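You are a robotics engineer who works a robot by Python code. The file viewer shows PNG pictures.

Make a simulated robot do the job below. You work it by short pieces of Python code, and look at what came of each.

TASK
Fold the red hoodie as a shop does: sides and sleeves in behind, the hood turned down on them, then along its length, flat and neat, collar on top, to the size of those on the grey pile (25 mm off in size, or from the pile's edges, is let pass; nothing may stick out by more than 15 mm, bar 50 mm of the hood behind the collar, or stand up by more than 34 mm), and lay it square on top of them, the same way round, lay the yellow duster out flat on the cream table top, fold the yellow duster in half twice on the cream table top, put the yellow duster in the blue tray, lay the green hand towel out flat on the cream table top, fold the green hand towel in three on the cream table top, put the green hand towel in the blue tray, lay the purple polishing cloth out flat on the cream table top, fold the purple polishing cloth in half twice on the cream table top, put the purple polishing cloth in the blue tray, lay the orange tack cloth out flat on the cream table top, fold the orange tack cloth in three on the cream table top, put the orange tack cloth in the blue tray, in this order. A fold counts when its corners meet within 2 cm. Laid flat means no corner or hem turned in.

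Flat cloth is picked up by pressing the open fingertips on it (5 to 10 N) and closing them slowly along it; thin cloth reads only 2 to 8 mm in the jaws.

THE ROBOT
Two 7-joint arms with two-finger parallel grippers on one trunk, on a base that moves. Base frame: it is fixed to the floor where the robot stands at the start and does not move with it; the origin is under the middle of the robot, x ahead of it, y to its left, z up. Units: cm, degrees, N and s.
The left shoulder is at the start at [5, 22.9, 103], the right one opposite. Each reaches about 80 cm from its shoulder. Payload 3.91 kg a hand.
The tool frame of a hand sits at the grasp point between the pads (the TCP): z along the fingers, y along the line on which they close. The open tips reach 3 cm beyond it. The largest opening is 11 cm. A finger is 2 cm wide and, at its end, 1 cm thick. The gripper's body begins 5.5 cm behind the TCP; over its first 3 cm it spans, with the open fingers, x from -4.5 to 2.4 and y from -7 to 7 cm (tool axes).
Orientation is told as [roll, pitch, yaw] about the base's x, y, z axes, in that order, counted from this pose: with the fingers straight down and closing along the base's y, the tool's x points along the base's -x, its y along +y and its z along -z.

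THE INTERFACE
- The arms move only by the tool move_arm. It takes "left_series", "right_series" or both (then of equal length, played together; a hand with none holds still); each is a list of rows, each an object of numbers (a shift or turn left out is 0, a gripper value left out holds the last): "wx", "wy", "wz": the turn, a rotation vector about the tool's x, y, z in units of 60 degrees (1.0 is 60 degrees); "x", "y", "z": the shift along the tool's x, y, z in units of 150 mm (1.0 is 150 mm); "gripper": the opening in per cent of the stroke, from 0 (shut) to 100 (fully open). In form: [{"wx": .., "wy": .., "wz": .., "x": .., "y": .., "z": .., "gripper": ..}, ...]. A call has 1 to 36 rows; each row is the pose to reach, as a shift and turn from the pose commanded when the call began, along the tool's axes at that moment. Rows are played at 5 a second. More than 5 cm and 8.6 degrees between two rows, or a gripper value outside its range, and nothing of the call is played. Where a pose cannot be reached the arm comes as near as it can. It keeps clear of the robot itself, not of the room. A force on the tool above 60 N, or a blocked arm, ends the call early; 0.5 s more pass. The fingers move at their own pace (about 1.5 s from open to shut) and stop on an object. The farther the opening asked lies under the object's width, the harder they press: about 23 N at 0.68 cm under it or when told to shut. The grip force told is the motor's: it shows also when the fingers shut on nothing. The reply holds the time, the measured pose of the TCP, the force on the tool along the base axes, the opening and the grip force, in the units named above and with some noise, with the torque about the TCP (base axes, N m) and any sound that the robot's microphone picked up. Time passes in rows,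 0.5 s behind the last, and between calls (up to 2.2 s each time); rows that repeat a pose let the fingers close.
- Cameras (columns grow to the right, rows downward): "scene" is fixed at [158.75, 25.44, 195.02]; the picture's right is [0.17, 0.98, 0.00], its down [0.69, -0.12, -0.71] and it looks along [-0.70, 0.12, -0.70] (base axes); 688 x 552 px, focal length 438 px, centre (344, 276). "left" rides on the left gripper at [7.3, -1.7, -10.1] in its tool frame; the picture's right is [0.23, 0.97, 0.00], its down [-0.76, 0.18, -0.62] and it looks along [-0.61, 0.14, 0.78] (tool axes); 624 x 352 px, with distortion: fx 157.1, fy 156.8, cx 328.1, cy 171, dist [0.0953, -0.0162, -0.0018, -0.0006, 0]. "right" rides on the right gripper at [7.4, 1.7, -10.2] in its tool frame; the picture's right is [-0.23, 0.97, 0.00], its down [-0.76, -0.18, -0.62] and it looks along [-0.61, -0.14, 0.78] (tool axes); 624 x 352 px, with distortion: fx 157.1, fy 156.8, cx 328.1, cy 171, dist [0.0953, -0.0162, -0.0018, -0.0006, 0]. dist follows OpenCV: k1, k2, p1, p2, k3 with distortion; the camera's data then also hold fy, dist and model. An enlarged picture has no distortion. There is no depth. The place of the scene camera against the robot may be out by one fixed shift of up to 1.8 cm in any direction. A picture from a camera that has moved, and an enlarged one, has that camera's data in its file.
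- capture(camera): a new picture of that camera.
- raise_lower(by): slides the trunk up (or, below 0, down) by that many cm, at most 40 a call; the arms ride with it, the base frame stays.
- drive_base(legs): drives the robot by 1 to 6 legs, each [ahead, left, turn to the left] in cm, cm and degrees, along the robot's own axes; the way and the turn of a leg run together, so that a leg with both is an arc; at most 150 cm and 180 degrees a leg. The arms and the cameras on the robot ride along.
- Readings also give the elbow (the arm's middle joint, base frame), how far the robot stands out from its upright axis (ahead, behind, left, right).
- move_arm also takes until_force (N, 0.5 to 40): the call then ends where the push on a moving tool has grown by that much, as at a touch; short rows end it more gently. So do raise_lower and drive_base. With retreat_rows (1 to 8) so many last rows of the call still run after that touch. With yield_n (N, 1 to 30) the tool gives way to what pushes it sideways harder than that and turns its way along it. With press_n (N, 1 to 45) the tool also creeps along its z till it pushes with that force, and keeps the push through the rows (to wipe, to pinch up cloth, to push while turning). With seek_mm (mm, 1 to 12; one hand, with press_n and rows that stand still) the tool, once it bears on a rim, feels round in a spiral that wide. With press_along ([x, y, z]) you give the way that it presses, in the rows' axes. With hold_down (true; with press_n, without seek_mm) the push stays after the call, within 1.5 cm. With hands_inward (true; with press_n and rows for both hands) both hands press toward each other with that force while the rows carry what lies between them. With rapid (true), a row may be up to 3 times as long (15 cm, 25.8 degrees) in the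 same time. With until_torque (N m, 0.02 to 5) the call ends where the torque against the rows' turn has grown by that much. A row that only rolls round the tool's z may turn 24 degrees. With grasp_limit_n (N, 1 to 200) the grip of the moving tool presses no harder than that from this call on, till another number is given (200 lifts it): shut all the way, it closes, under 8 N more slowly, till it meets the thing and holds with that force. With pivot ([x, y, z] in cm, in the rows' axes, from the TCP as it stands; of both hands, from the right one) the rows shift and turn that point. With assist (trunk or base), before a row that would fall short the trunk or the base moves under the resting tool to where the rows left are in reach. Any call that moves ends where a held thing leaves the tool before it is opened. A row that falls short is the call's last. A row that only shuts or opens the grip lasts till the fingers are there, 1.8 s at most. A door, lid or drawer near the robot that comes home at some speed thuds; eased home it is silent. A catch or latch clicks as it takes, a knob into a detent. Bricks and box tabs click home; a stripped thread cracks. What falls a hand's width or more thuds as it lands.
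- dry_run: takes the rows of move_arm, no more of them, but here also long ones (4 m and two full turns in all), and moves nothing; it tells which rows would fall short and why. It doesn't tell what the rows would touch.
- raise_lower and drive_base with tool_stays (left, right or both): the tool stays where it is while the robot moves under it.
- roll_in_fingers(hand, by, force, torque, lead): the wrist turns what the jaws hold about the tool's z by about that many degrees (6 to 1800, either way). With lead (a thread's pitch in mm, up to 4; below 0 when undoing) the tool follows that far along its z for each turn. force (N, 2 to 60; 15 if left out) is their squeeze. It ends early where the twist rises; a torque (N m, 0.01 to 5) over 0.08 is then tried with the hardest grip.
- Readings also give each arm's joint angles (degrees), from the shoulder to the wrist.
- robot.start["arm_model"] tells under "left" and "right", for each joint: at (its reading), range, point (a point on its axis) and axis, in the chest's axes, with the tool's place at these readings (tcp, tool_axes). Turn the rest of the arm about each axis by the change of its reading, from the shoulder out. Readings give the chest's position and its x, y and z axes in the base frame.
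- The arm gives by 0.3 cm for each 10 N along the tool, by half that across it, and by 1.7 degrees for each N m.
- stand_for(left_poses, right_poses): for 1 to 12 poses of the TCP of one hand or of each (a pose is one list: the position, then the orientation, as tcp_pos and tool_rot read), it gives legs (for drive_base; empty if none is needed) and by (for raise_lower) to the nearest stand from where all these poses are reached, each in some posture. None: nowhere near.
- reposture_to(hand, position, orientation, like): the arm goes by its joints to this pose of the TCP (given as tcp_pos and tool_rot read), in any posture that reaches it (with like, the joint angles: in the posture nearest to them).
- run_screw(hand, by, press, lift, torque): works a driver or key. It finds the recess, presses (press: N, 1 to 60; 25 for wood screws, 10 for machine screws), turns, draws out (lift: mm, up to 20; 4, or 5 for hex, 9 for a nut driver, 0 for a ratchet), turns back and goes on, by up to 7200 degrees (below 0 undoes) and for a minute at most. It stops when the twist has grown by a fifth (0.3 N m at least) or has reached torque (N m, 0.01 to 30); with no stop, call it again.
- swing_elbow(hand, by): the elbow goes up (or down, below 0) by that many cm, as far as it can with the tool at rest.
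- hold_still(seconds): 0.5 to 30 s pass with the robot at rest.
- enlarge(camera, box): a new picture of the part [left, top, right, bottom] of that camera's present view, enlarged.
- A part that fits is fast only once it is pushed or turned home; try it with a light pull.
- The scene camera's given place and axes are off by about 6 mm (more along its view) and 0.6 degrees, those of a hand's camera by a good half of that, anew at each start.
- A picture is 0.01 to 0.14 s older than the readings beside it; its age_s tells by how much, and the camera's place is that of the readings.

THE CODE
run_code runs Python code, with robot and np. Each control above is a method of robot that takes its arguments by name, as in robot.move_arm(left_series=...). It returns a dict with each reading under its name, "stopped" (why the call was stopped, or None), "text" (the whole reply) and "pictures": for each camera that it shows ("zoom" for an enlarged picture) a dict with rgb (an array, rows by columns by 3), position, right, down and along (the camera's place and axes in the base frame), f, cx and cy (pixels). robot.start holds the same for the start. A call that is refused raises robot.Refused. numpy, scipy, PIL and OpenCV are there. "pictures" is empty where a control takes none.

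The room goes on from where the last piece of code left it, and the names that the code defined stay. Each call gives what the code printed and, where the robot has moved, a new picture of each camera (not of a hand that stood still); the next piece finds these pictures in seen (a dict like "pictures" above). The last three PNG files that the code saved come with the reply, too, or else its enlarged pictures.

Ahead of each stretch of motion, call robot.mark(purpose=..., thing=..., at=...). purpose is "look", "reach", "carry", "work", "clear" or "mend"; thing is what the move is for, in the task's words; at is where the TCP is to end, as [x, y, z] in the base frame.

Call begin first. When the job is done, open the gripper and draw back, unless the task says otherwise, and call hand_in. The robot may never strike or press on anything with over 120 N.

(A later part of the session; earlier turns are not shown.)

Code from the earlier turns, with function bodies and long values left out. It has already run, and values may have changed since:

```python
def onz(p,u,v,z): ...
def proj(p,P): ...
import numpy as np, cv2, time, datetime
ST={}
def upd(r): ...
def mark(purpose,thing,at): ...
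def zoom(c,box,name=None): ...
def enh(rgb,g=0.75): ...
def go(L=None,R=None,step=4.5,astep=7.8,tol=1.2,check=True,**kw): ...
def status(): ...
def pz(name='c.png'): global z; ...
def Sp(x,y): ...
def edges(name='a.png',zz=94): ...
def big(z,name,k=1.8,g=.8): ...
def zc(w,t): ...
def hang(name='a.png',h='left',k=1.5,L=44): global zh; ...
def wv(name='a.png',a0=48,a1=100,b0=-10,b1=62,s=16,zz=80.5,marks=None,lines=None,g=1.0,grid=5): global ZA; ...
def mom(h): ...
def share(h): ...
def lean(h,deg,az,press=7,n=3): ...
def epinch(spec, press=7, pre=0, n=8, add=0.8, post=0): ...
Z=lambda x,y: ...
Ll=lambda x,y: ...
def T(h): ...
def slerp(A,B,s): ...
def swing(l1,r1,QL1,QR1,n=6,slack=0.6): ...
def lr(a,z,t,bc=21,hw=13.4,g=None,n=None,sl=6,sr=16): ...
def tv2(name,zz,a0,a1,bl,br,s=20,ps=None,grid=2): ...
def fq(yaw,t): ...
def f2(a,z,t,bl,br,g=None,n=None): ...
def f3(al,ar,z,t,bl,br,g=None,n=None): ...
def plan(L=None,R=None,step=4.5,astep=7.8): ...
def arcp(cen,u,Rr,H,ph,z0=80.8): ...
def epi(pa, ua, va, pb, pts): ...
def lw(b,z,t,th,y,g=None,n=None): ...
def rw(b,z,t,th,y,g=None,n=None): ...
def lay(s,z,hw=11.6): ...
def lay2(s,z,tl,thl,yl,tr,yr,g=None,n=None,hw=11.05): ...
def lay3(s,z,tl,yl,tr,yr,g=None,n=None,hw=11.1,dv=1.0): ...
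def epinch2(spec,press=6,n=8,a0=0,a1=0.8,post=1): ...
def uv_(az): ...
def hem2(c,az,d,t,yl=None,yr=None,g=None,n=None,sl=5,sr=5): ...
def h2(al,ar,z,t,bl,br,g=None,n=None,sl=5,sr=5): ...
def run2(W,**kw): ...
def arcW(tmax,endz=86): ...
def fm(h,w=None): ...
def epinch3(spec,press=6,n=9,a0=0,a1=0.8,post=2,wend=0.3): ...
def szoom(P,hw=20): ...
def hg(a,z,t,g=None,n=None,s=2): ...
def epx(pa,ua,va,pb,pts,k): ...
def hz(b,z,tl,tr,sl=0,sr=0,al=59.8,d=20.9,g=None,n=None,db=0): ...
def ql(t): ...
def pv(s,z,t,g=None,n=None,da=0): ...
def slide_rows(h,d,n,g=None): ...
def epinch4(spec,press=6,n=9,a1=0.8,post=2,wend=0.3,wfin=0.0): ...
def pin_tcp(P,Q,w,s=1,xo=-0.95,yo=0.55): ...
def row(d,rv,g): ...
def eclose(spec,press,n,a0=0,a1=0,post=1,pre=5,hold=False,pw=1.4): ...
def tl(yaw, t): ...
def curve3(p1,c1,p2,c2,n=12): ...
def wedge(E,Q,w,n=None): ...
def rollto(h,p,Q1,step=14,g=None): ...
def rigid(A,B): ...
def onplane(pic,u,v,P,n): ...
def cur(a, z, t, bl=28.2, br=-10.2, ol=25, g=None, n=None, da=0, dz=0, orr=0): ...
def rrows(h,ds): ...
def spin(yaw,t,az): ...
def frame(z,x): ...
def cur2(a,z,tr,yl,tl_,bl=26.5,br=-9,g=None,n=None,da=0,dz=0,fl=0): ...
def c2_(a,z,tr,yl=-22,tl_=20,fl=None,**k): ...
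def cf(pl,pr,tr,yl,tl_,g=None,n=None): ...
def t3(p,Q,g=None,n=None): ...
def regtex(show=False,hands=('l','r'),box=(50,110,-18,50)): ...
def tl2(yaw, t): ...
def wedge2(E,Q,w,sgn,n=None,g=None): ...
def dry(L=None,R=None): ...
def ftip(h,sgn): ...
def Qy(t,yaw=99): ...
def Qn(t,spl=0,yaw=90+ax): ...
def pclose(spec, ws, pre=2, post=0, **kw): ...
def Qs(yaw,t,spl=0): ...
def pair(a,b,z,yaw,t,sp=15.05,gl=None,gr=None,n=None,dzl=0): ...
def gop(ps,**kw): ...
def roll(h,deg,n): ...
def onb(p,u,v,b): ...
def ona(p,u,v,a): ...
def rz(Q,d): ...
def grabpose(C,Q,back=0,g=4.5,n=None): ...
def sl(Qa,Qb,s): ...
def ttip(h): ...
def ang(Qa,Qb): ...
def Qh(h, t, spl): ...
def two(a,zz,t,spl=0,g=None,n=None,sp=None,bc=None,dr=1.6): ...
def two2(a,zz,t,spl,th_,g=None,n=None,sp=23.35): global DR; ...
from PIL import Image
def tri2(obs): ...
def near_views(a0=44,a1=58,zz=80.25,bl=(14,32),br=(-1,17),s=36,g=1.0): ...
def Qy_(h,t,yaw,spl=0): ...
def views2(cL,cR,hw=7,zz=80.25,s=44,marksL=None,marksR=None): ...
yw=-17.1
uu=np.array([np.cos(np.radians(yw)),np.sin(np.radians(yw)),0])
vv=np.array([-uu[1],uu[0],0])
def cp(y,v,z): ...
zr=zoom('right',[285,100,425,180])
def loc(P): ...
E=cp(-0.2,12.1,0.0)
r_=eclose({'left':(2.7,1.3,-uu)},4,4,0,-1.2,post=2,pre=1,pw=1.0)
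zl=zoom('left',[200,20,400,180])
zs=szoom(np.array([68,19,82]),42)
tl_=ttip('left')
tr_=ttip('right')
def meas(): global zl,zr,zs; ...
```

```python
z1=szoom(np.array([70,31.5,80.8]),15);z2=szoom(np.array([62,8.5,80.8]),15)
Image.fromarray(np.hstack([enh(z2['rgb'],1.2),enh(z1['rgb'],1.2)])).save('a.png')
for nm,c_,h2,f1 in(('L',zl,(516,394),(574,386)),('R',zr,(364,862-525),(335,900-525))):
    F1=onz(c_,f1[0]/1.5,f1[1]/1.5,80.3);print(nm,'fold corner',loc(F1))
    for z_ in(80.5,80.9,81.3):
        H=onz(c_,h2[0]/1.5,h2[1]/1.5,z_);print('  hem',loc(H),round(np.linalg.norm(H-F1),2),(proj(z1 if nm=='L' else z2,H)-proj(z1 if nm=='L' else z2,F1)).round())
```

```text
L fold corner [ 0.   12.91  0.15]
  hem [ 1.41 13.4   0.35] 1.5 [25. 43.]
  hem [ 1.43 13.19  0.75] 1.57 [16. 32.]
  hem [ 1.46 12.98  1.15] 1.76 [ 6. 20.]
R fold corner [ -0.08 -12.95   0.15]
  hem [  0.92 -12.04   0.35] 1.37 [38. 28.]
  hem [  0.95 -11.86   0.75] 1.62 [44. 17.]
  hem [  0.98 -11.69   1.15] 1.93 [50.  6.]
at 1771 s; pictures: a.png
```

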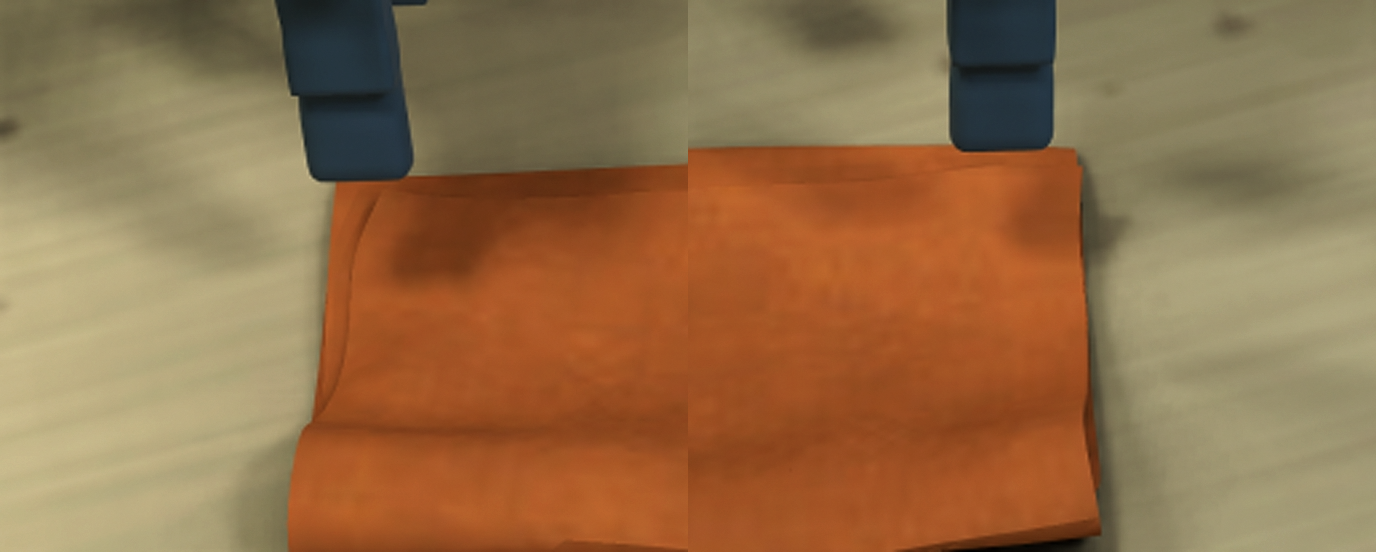

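```python
mark('work','orange tack cloth: press the top corners flat',[64.8,20.4,83.4])
QL=Qy_('left',0,yw);QR=Qy_('right',0,yw)
go(L=[t3(cp(2.7,12.1,2.0),QL,0.4,5),t3(cp(2.3,12.1,0.4),QL,0.4,3)],R=[t3(cp(2.3,-11.5,2.0),QR,0.4,5),t3(cp(1.9,-11.7,0.4),QR,0.4,3)])
rows=[dict(z=0.0)]*9
r_=upd(robot.move_arm(left_series=rows,right_series=rows,press_n=13));status()
tl_=ttip('left');tr_=ttip('right');print(loc(tl_),loc(tr_))
go(L=[t3(tl_+[0,0,2.0],QL,None,2),t3(cp(2.9,11.4,5.0),Qy_('left',1.4,yw),8.4,5)],R=[t3(tr_+[0,0,2.0],QR,None,2),t3(cp(2.9,-11.2,5.0),Qy_('right',1.4,yw),8.4,5)]);status()
meas()
z1=szoom(np.array([70,31.5,80.8]),15);z2=szoom(np.array([62,8.5,80.8]),15)
Image.fromarray(np.hstack([enh(z2['rgb'],1.2),enh(z1['rgb'],1.2)])).save('b.png')
```

```text
L tip [68.6 31.8 80.9] z [ 0.01 -0.   -1.  ] y [-0.96  0.29 -0.01] w 0.38 F [-1.7  2.  13.8] q [84, 44, -112, 107, -103, 66, -41]
R tip [61.   9.3 80.9] z [ 0.  0. -1.] y [ 0.95 -0.3  -0.  ] w 0.4 F [ 0.1 -2.7 12.2] q [91, 16, -122, 111, -101, 61, 26]
base [27.4 13.2 -0.1] chest 117.77 t 1775.9 | 16:33
[ 2.51 12.03  0.25] [  1.8  -11.71   0.23]
L tip [68.8 31.2 85.1] z [ 0.01 -0.01 -1.  ] y [-0.96  0.29 -0.02] w 8.4 F [-0.2  1.   0.4] q [88, 45, -109, 111, -99, 71, -40]
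R tip [62.2  9.5 85.2] z [ 0.02 -0.01 -1.  ] y [ 0.96 -0.29  0.02] w 8.41 F [ 1.1 -0.7  0.2] q [96, 17, -118, 113, -96, 65, 23]
base [27.4 13.2 -0.1] chest 117.65 t 1777.9 | 16:33
at 1778 s; pictures: scene, right, left, c.png, a.png, b.png
```

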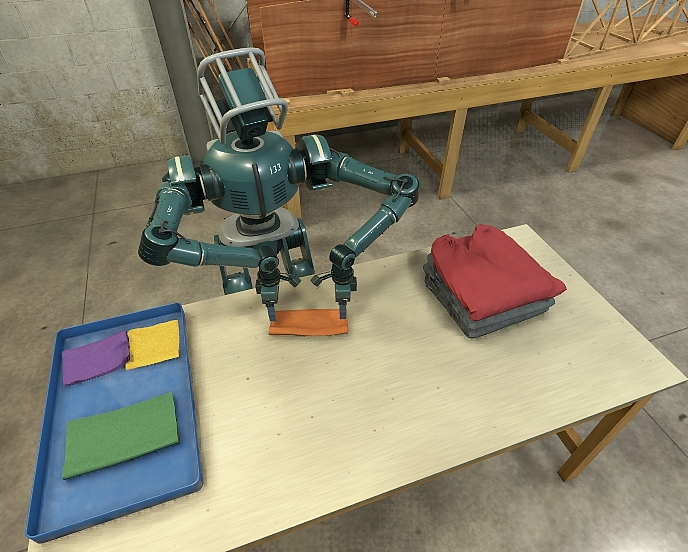

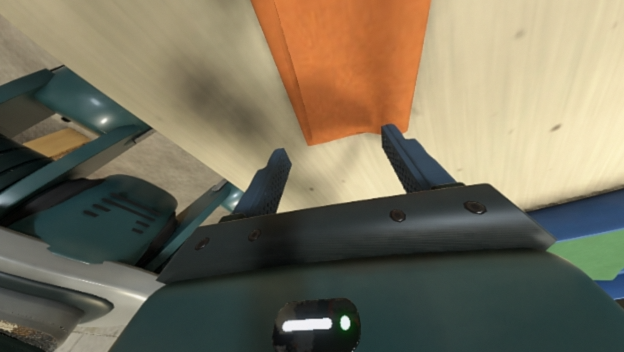

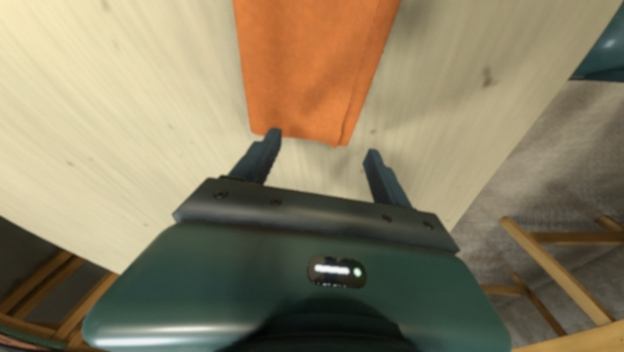

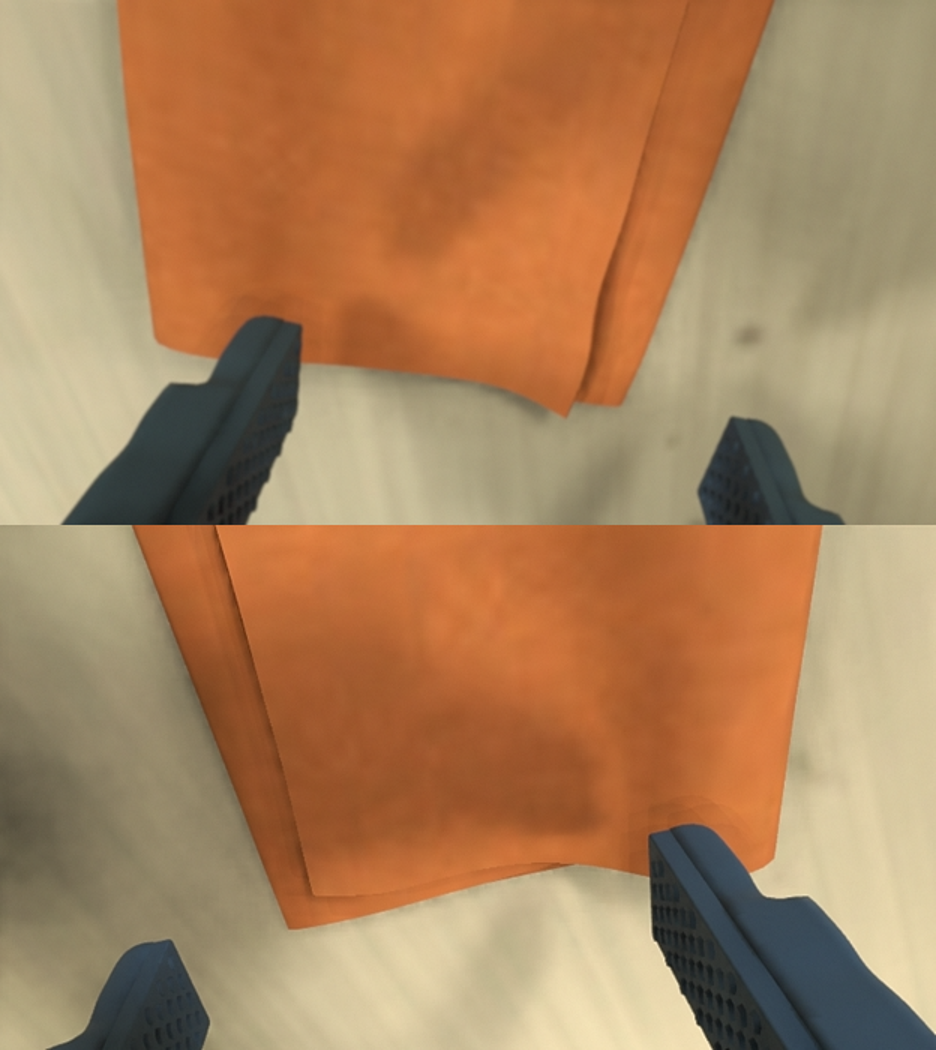

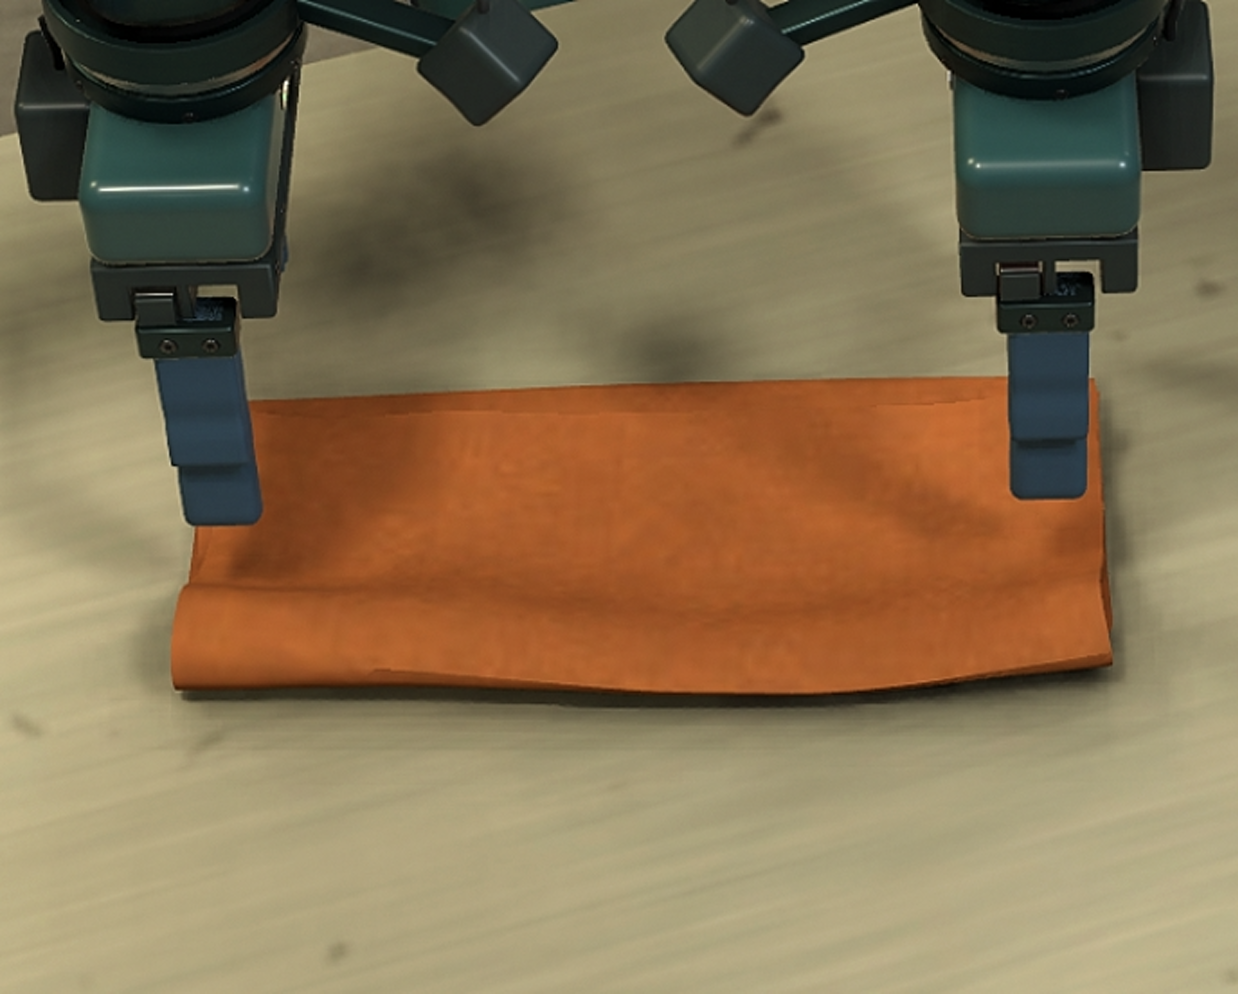

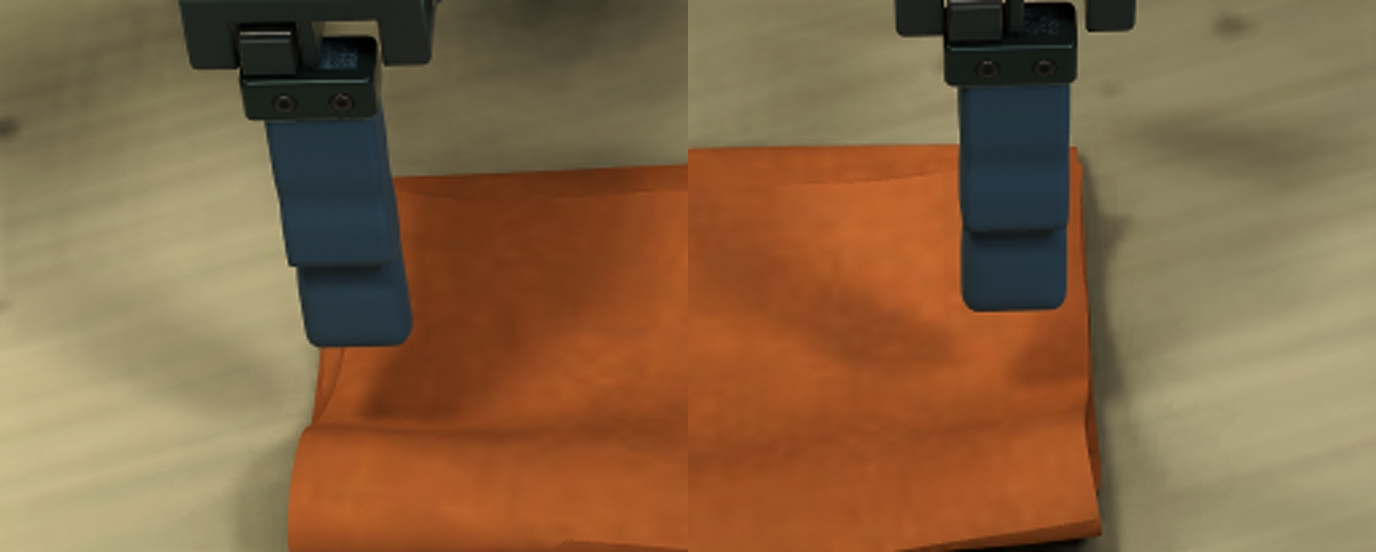

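```python
mark('reach','orange tack cloth: folded packet, near edge',[69.7,18.8,83.3])
QL=Qy_('left',1.4,yw);QR=Qy_('right',1.4,yw)
go(L=[t3(cp(3.1,11.35,1.6),QL,None,2),t3(cp(3.1,11.35,0.35),QL,None,3)],R=[t3(cp(3.1,-11.2,1.6),QR,None,2),t3(cp(3.1,-11.2,0.35),QR,None,3)])
rows=[dict(z=0.0)]*4
r_=upd(robot.move_arm(left_series=rows,right_series=rows,press_n=9));status()
for h,sg in(('left',-1),('right',1)):print(h,'inner',loc(ftip(h,sg)),'outer',loc(ftip(h,-sg)),np.array(ST[h+'_moment'])@vv)
zl=zoom('left',[230,80,420,190]);zr=zoom('right',[240,80,430,190])
Image.fromarray(np.vstack([enh(zl['rgb'],1.0),enh(zr['rgb'],1.0)])).resize((936,1050)).save('c.png')
```

```text
L tip [69.  30.8 80.7] z [ 0.04 -0.   -1.  ] y [-0.96  0.29 -0.03] w 8.4 F [-1.   1.9  9.5] q [83, 43, -111, 107, -105, 66, -38]
R tip [62.5  9.3 80.8] z [ 0.03 -0.01 -1.  ] y [ 0.96 -0.29  0.03] w 8.4 F [-0.9 -0.7  9.9] q [91, 16, -121, 110, -102, 61, 25]
base [27.4 13.2 -0.1] chest 117.73 t 1780.4 | 16:34
left inner [ 7.4  11.21  0.23] outer [-0.99 11.2  -0.06] 0.028673790443949902
right inner [  7.43 -11.22   0.29] outer [ -0.97 -11.22  -0.  ] -0.28746814651877955
at 1780 s; pictures: scene, right, left, c.png
```

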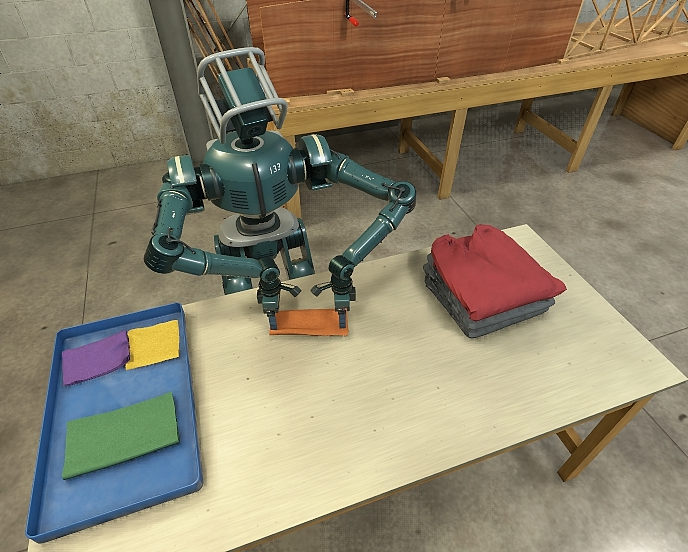

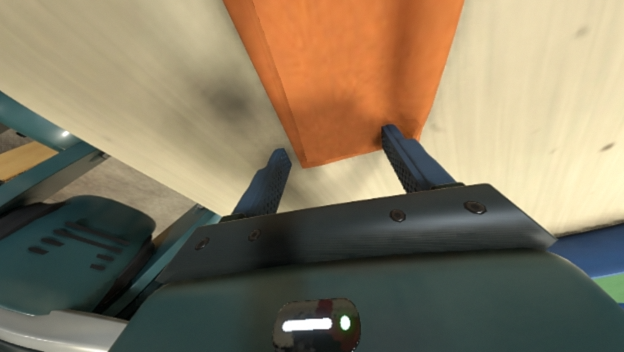

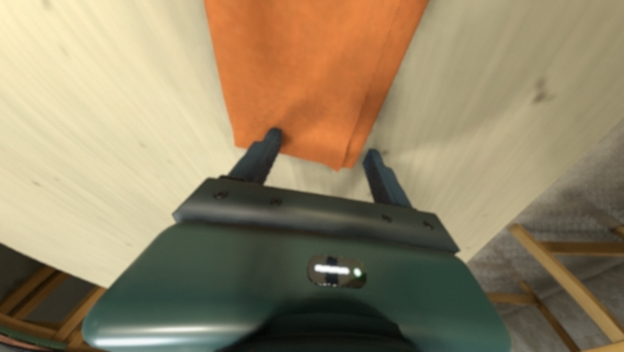

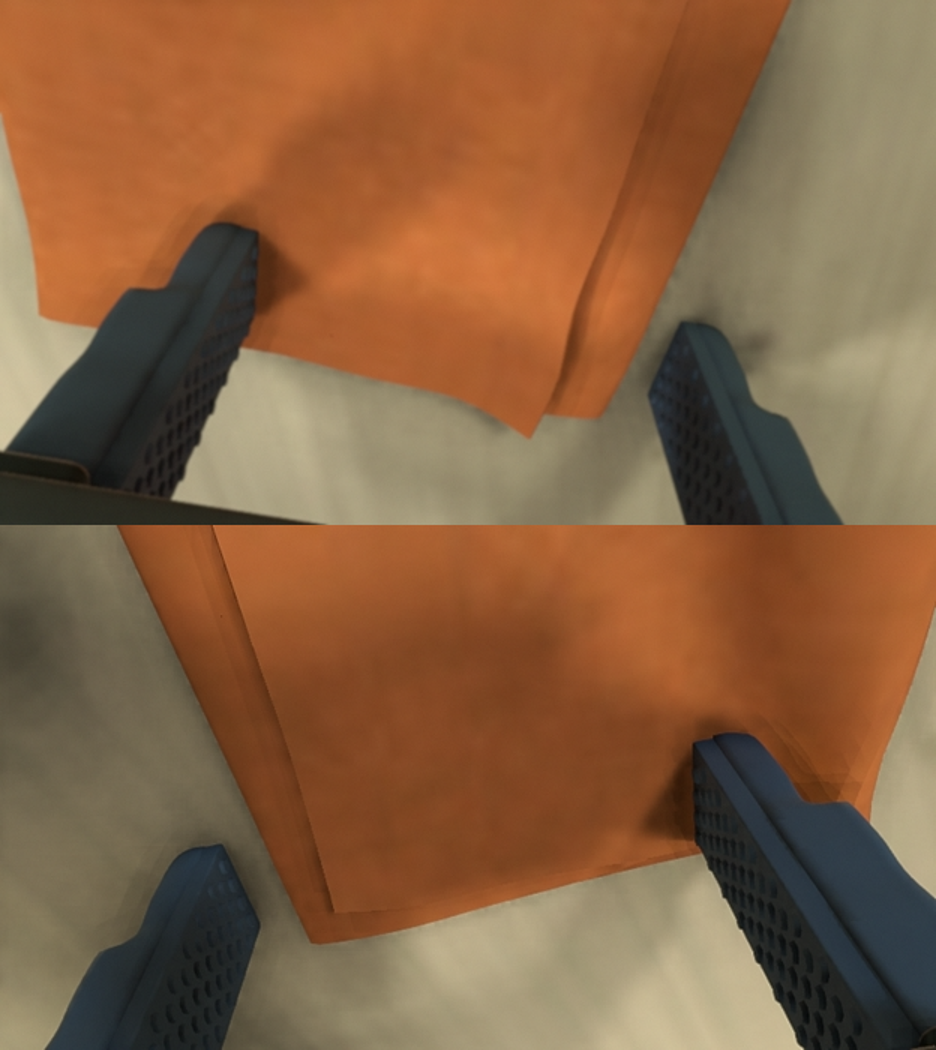

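```python
r_=pclose({'left':(-1,0.28,0,5),'right':(1,0.31,0,5)},list(np.arange(8.0,5.1,-0.4)),pre=0,post=1)
print(r_['stopped']);status()
for h,sg in(('left',-1),('right',1)):print(h,'inner',loc(ftip(h,sg)),'outer',loc(ftip(h,-sg)),np.array(ST[h+'_moment'])@vv)
zl=zoom('left',[230,80,420,190]);zr=zoom('right',[240,80,430,190])
Image.fromarray(np.vstack([enh(zl['rgb'],1.0),enh(zr['rgb'],1.0)])).resize((936,1050)).save('c.png')
zs=szoom(np.array([68,19,82]),42);big(zs,'a.png',1.8,1.1)
```

```text
left l0 2.0 end lean 2.7 y_z end 0.047
right l0 2.0 end lean 3.0 y_z end 0.053
None
L tip [70.5 30.4 80.6] z [ 0.05 -0.01 -1.  ] y [-0.95  0.3  -0.05] w 5.07 F [-2.4  0.4  7.6] q [83, 41, -110, 104, -104, 66, -40]
R tip [63.8  9.  80.7] z [ 0.04 -0.01 -1.  ] y [ 0.96 -0.29  0.04] w 5.05 F [-3.   0.1 12.1] q [91, 16, -121, 108, -102, 61, 22]
base [27.4 13.2 -0.1] chest 117.72 t 1782.3 | 16:34
left inner [ 7.21 11.24  0.08] outer [ 2.14 11.28 -0.17] -0.11469516177579961
right inner [  7.09 -11.15   0.2 ] outer [  2.04 -11.17  -0.01] -0.260267796856858
at 1782 s; pictures: scene, right, left, c.png, a.png
```

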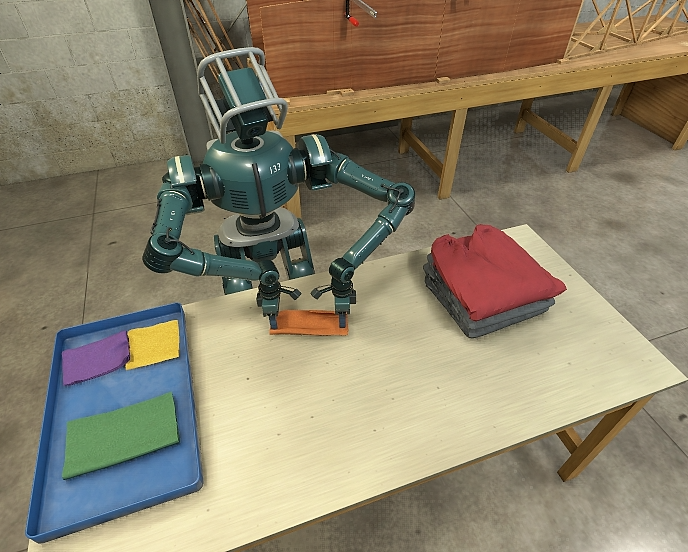

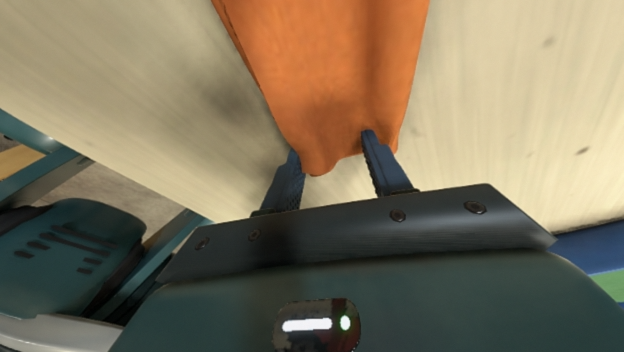

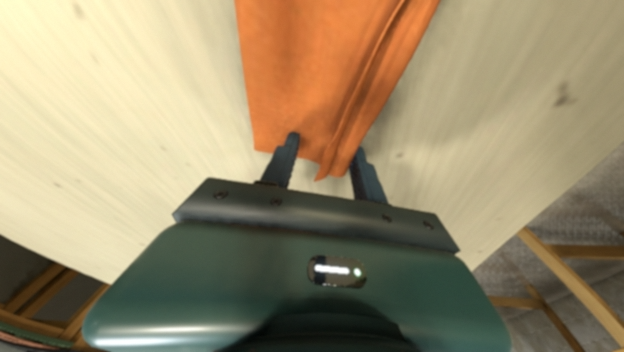

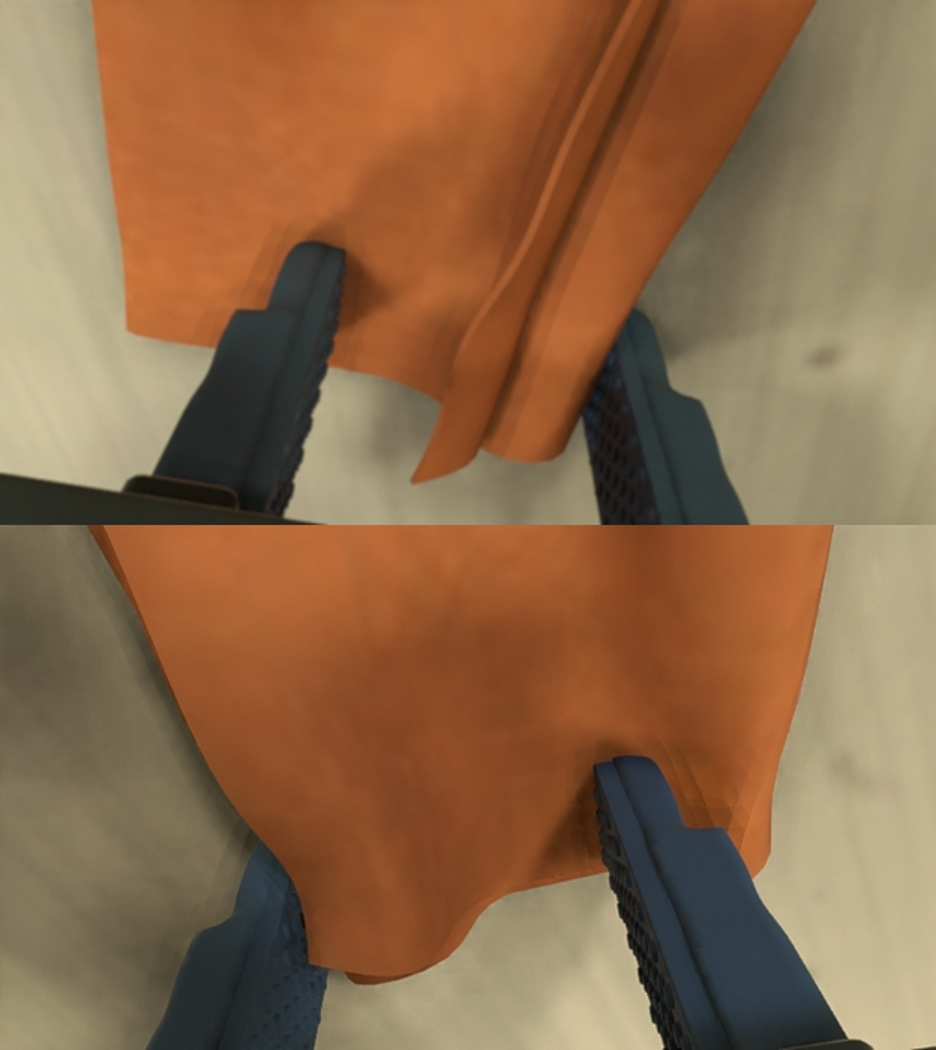

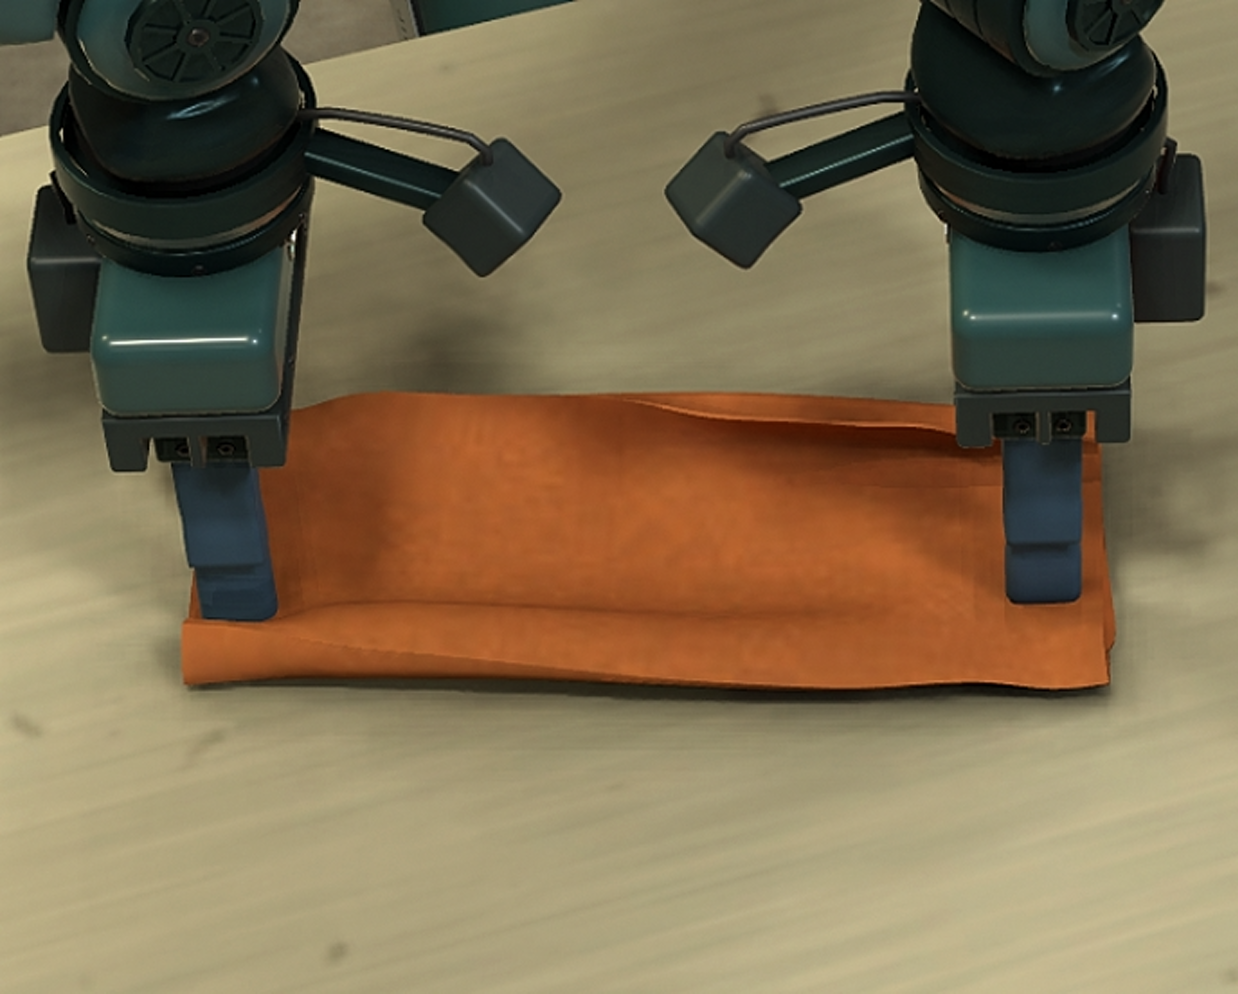

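```python
r_=pclose({'left':(-1,0.27,0,4.5),'right':(1,0.28,0.05,4.5)},list(np.arange(4.65,2.1,-0.4)),pre=0,post=1)
print(r_['stopped']);status()
for h,sg in(('left',-1),('right',1)):print(h,'inner',loc(ftip(h,sg)),'outer',loc(ftip(h,-sg)),np.array(ST[h+'_moment'])@vv)
zl=zoom('left',[250,90,400,200]);zr=zoom('right',[260,90,410,200])
Image.fromarray(np.vstack([enh(zl['rgb'],1.0),enh(zr['rgb'],1.0)])).resize((936,1050)).save('c.png')
zs=szoom(np.array([69,19,82]),42);big(zs,'a.png',1.8,1.1)
```

```text
left l0 2.8 end lean 4.5 y_z end 0.078
right l0 2.4 end lean 4.5 y_z end 0.078
None
L tip [71.7 29.8 80.8] z [ 0.07 -0.02 -1.  ] y [-0.95  0.3  -0.08] w 2.16 F [-1.6 -0.5  8.8] q [83, 40, -109, 102, -105, 65, -41]
R tip [65.1  8.6 80.8] z [ 0.08 -0.01 -1.  ] y [ 0.95 -0.29  0.08] w 2.28 F [ 0.5 -0.4  8.3] q [91, 17, -122, 107, -104, 61, 22]
base [27.4 13.2 -0.1] chest 117.72 t 1784.7 | 16:35
left inner [ 7.15 11.09  0.2 ] outer [ 5.   11.09  0.04] -0.03235091408728712
right inner [  7.14 -11.15   0.25] outer [  4.87 -11.16   0.07] -0.0867580917228639
at 1785 s; pictures: scene, right, left, c.png, a.png
```

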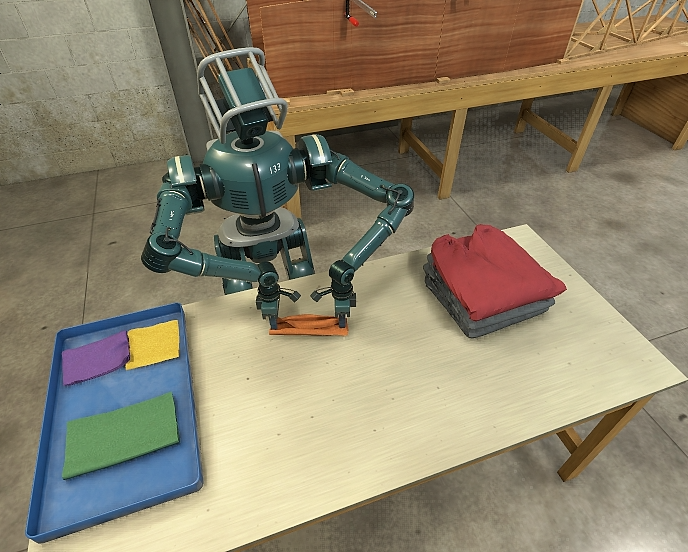

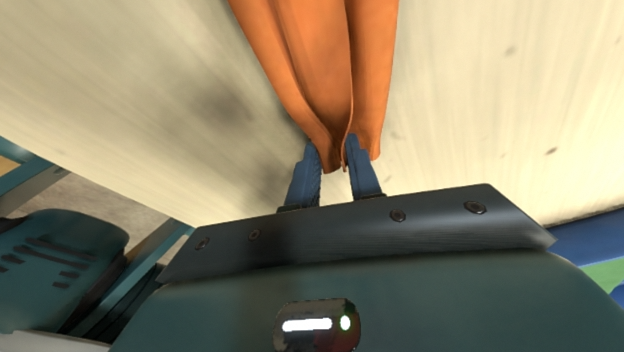

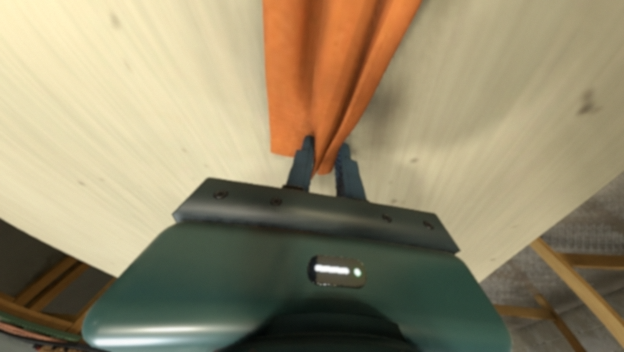

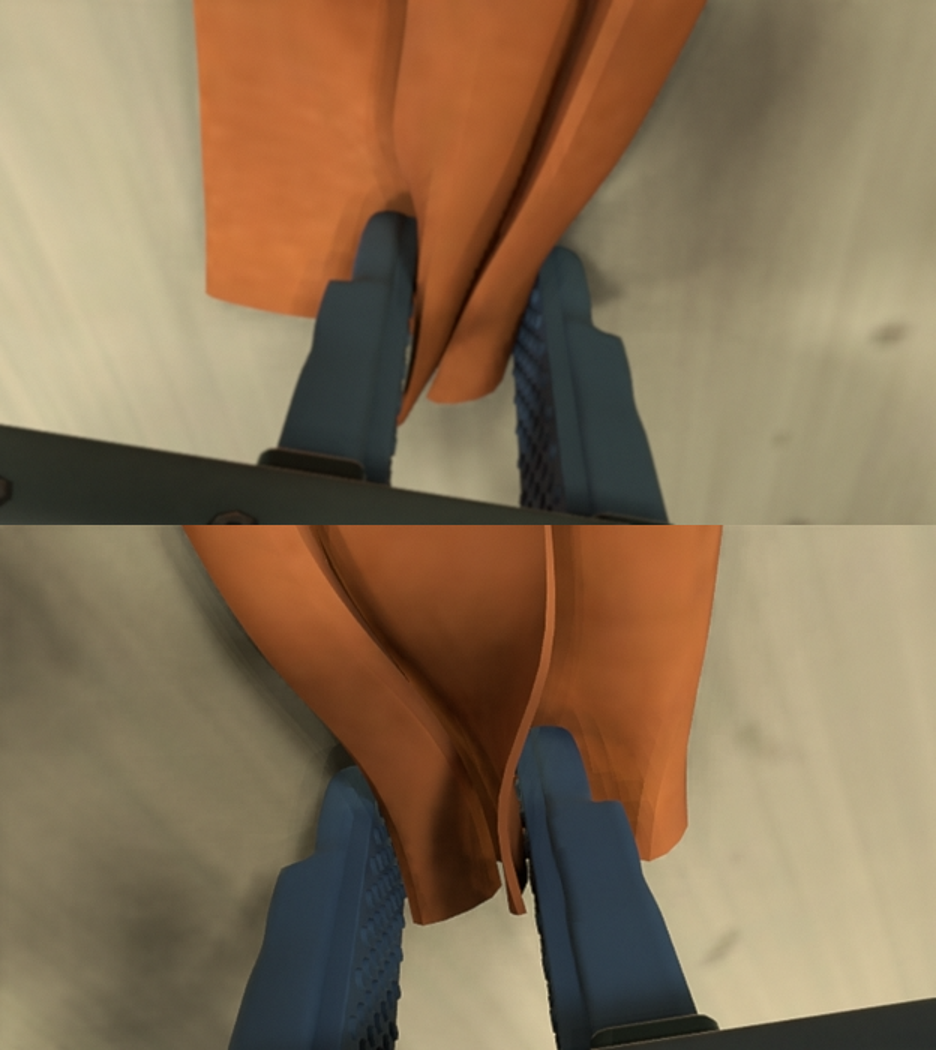

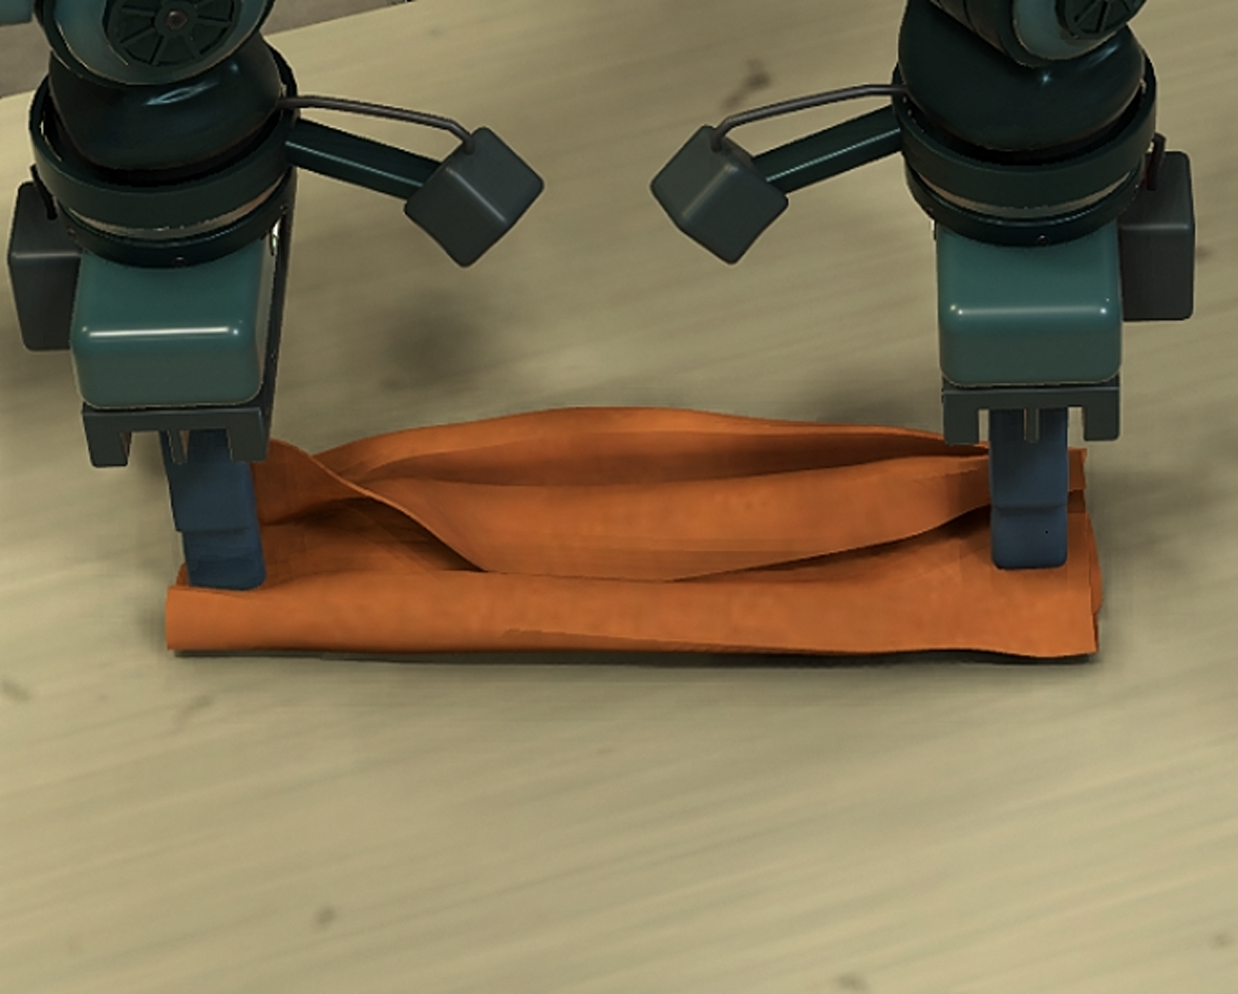

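```python
r_=pclose({'left':(-1,0.2,0.08,4.5),'right':(1,0.2,0.08,4.5)},[1.8,1.4,1.0,0.5,0,0,0],pre=0,post=1,grasp_limit_n=9)
print(r_['stopped']);status()
mark('carry','orange tack cloth to the blue tray',[76,-36,88])
tl_=ttip('left');tr_=ttip('right');print(loc(tl_),loc(tr_))
go(L=[t3(tl_+0.8*uu+0.15*vv+[0,0,2.0],Qy_('left',3,yw),None,3),t3(tl_+2.5*uu+0.2*vv+[0,0,7.5],Qy_('left',3,yw),None,4)],R=[t3(tr_+0.8*uu-0.15*vv+[0,0,2.0],Qy_('right',3,yw),None,3),t3(tr_+2.5*uu-0.2*vv+[0,0,7.5],Qy_('right',3,yw),None,4)]);status()
zl=zoom('left',[250,40,420,190]);zr=zoom('right',[240,40,410,190])
Image.fromarray(np.hstack([enh(zl['rgb'],1.1),enh(zr['rgb'],1.1)])).save('c.png')
zs=szoom(np.array([72,18,85]),44);big(zs,'a.png',1.8,1.2)
```

```text
left l0 4.4 end lean 4.5 y_z end 0.078
right l0 4.5 end lean 4.5 y_z end 0.078
None
L tip [72.5 29.7 80.8] z [ 0.08 -0.02 -1.  ] y [-0.95  0.3  -0.08] w 0.83 F [-1.8 -0.1  6. ] q [83, 39, -109, 101, -104, 65, -42]
R tip [65.9  8.4 80.9] z [ 0.07 -0.02 -1.  ] y [ 0.95 -0.29  0.08] w 1.56 F [-2.6  1.   8.1] q [91, 17, -121, 106, -102, 61, 20]
base [27.4 13.2 -0.1] chest 117.71 t 1786.5 | 16:36
[ 6.87 11.17  0.14] [  6.78 -11.13   0.21]
L tip [74.8 29.2 87.9] z [ 0.04 -0.01 -1.  ] y [-0.96  0.29 -0.04] w 0.6 F [-0.  -0.9 -0.4] q [89, 38, -104, 98, -94, 74, -46]
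R tip [68.2  7.3 88.1] z [ 0.05 -0.02 -1.  ] y [ 0.95 -0.29  0.05] w 0.57 F [0.6 1.1 0.5] q [99, 21, -115, 106, -91, 68, 11]
base [27.4 13.2 -0.1] chest 117.63 t 1788.4 | 16:36
at 1789 s; pictures: scene, right, left, c.png, a.png
```

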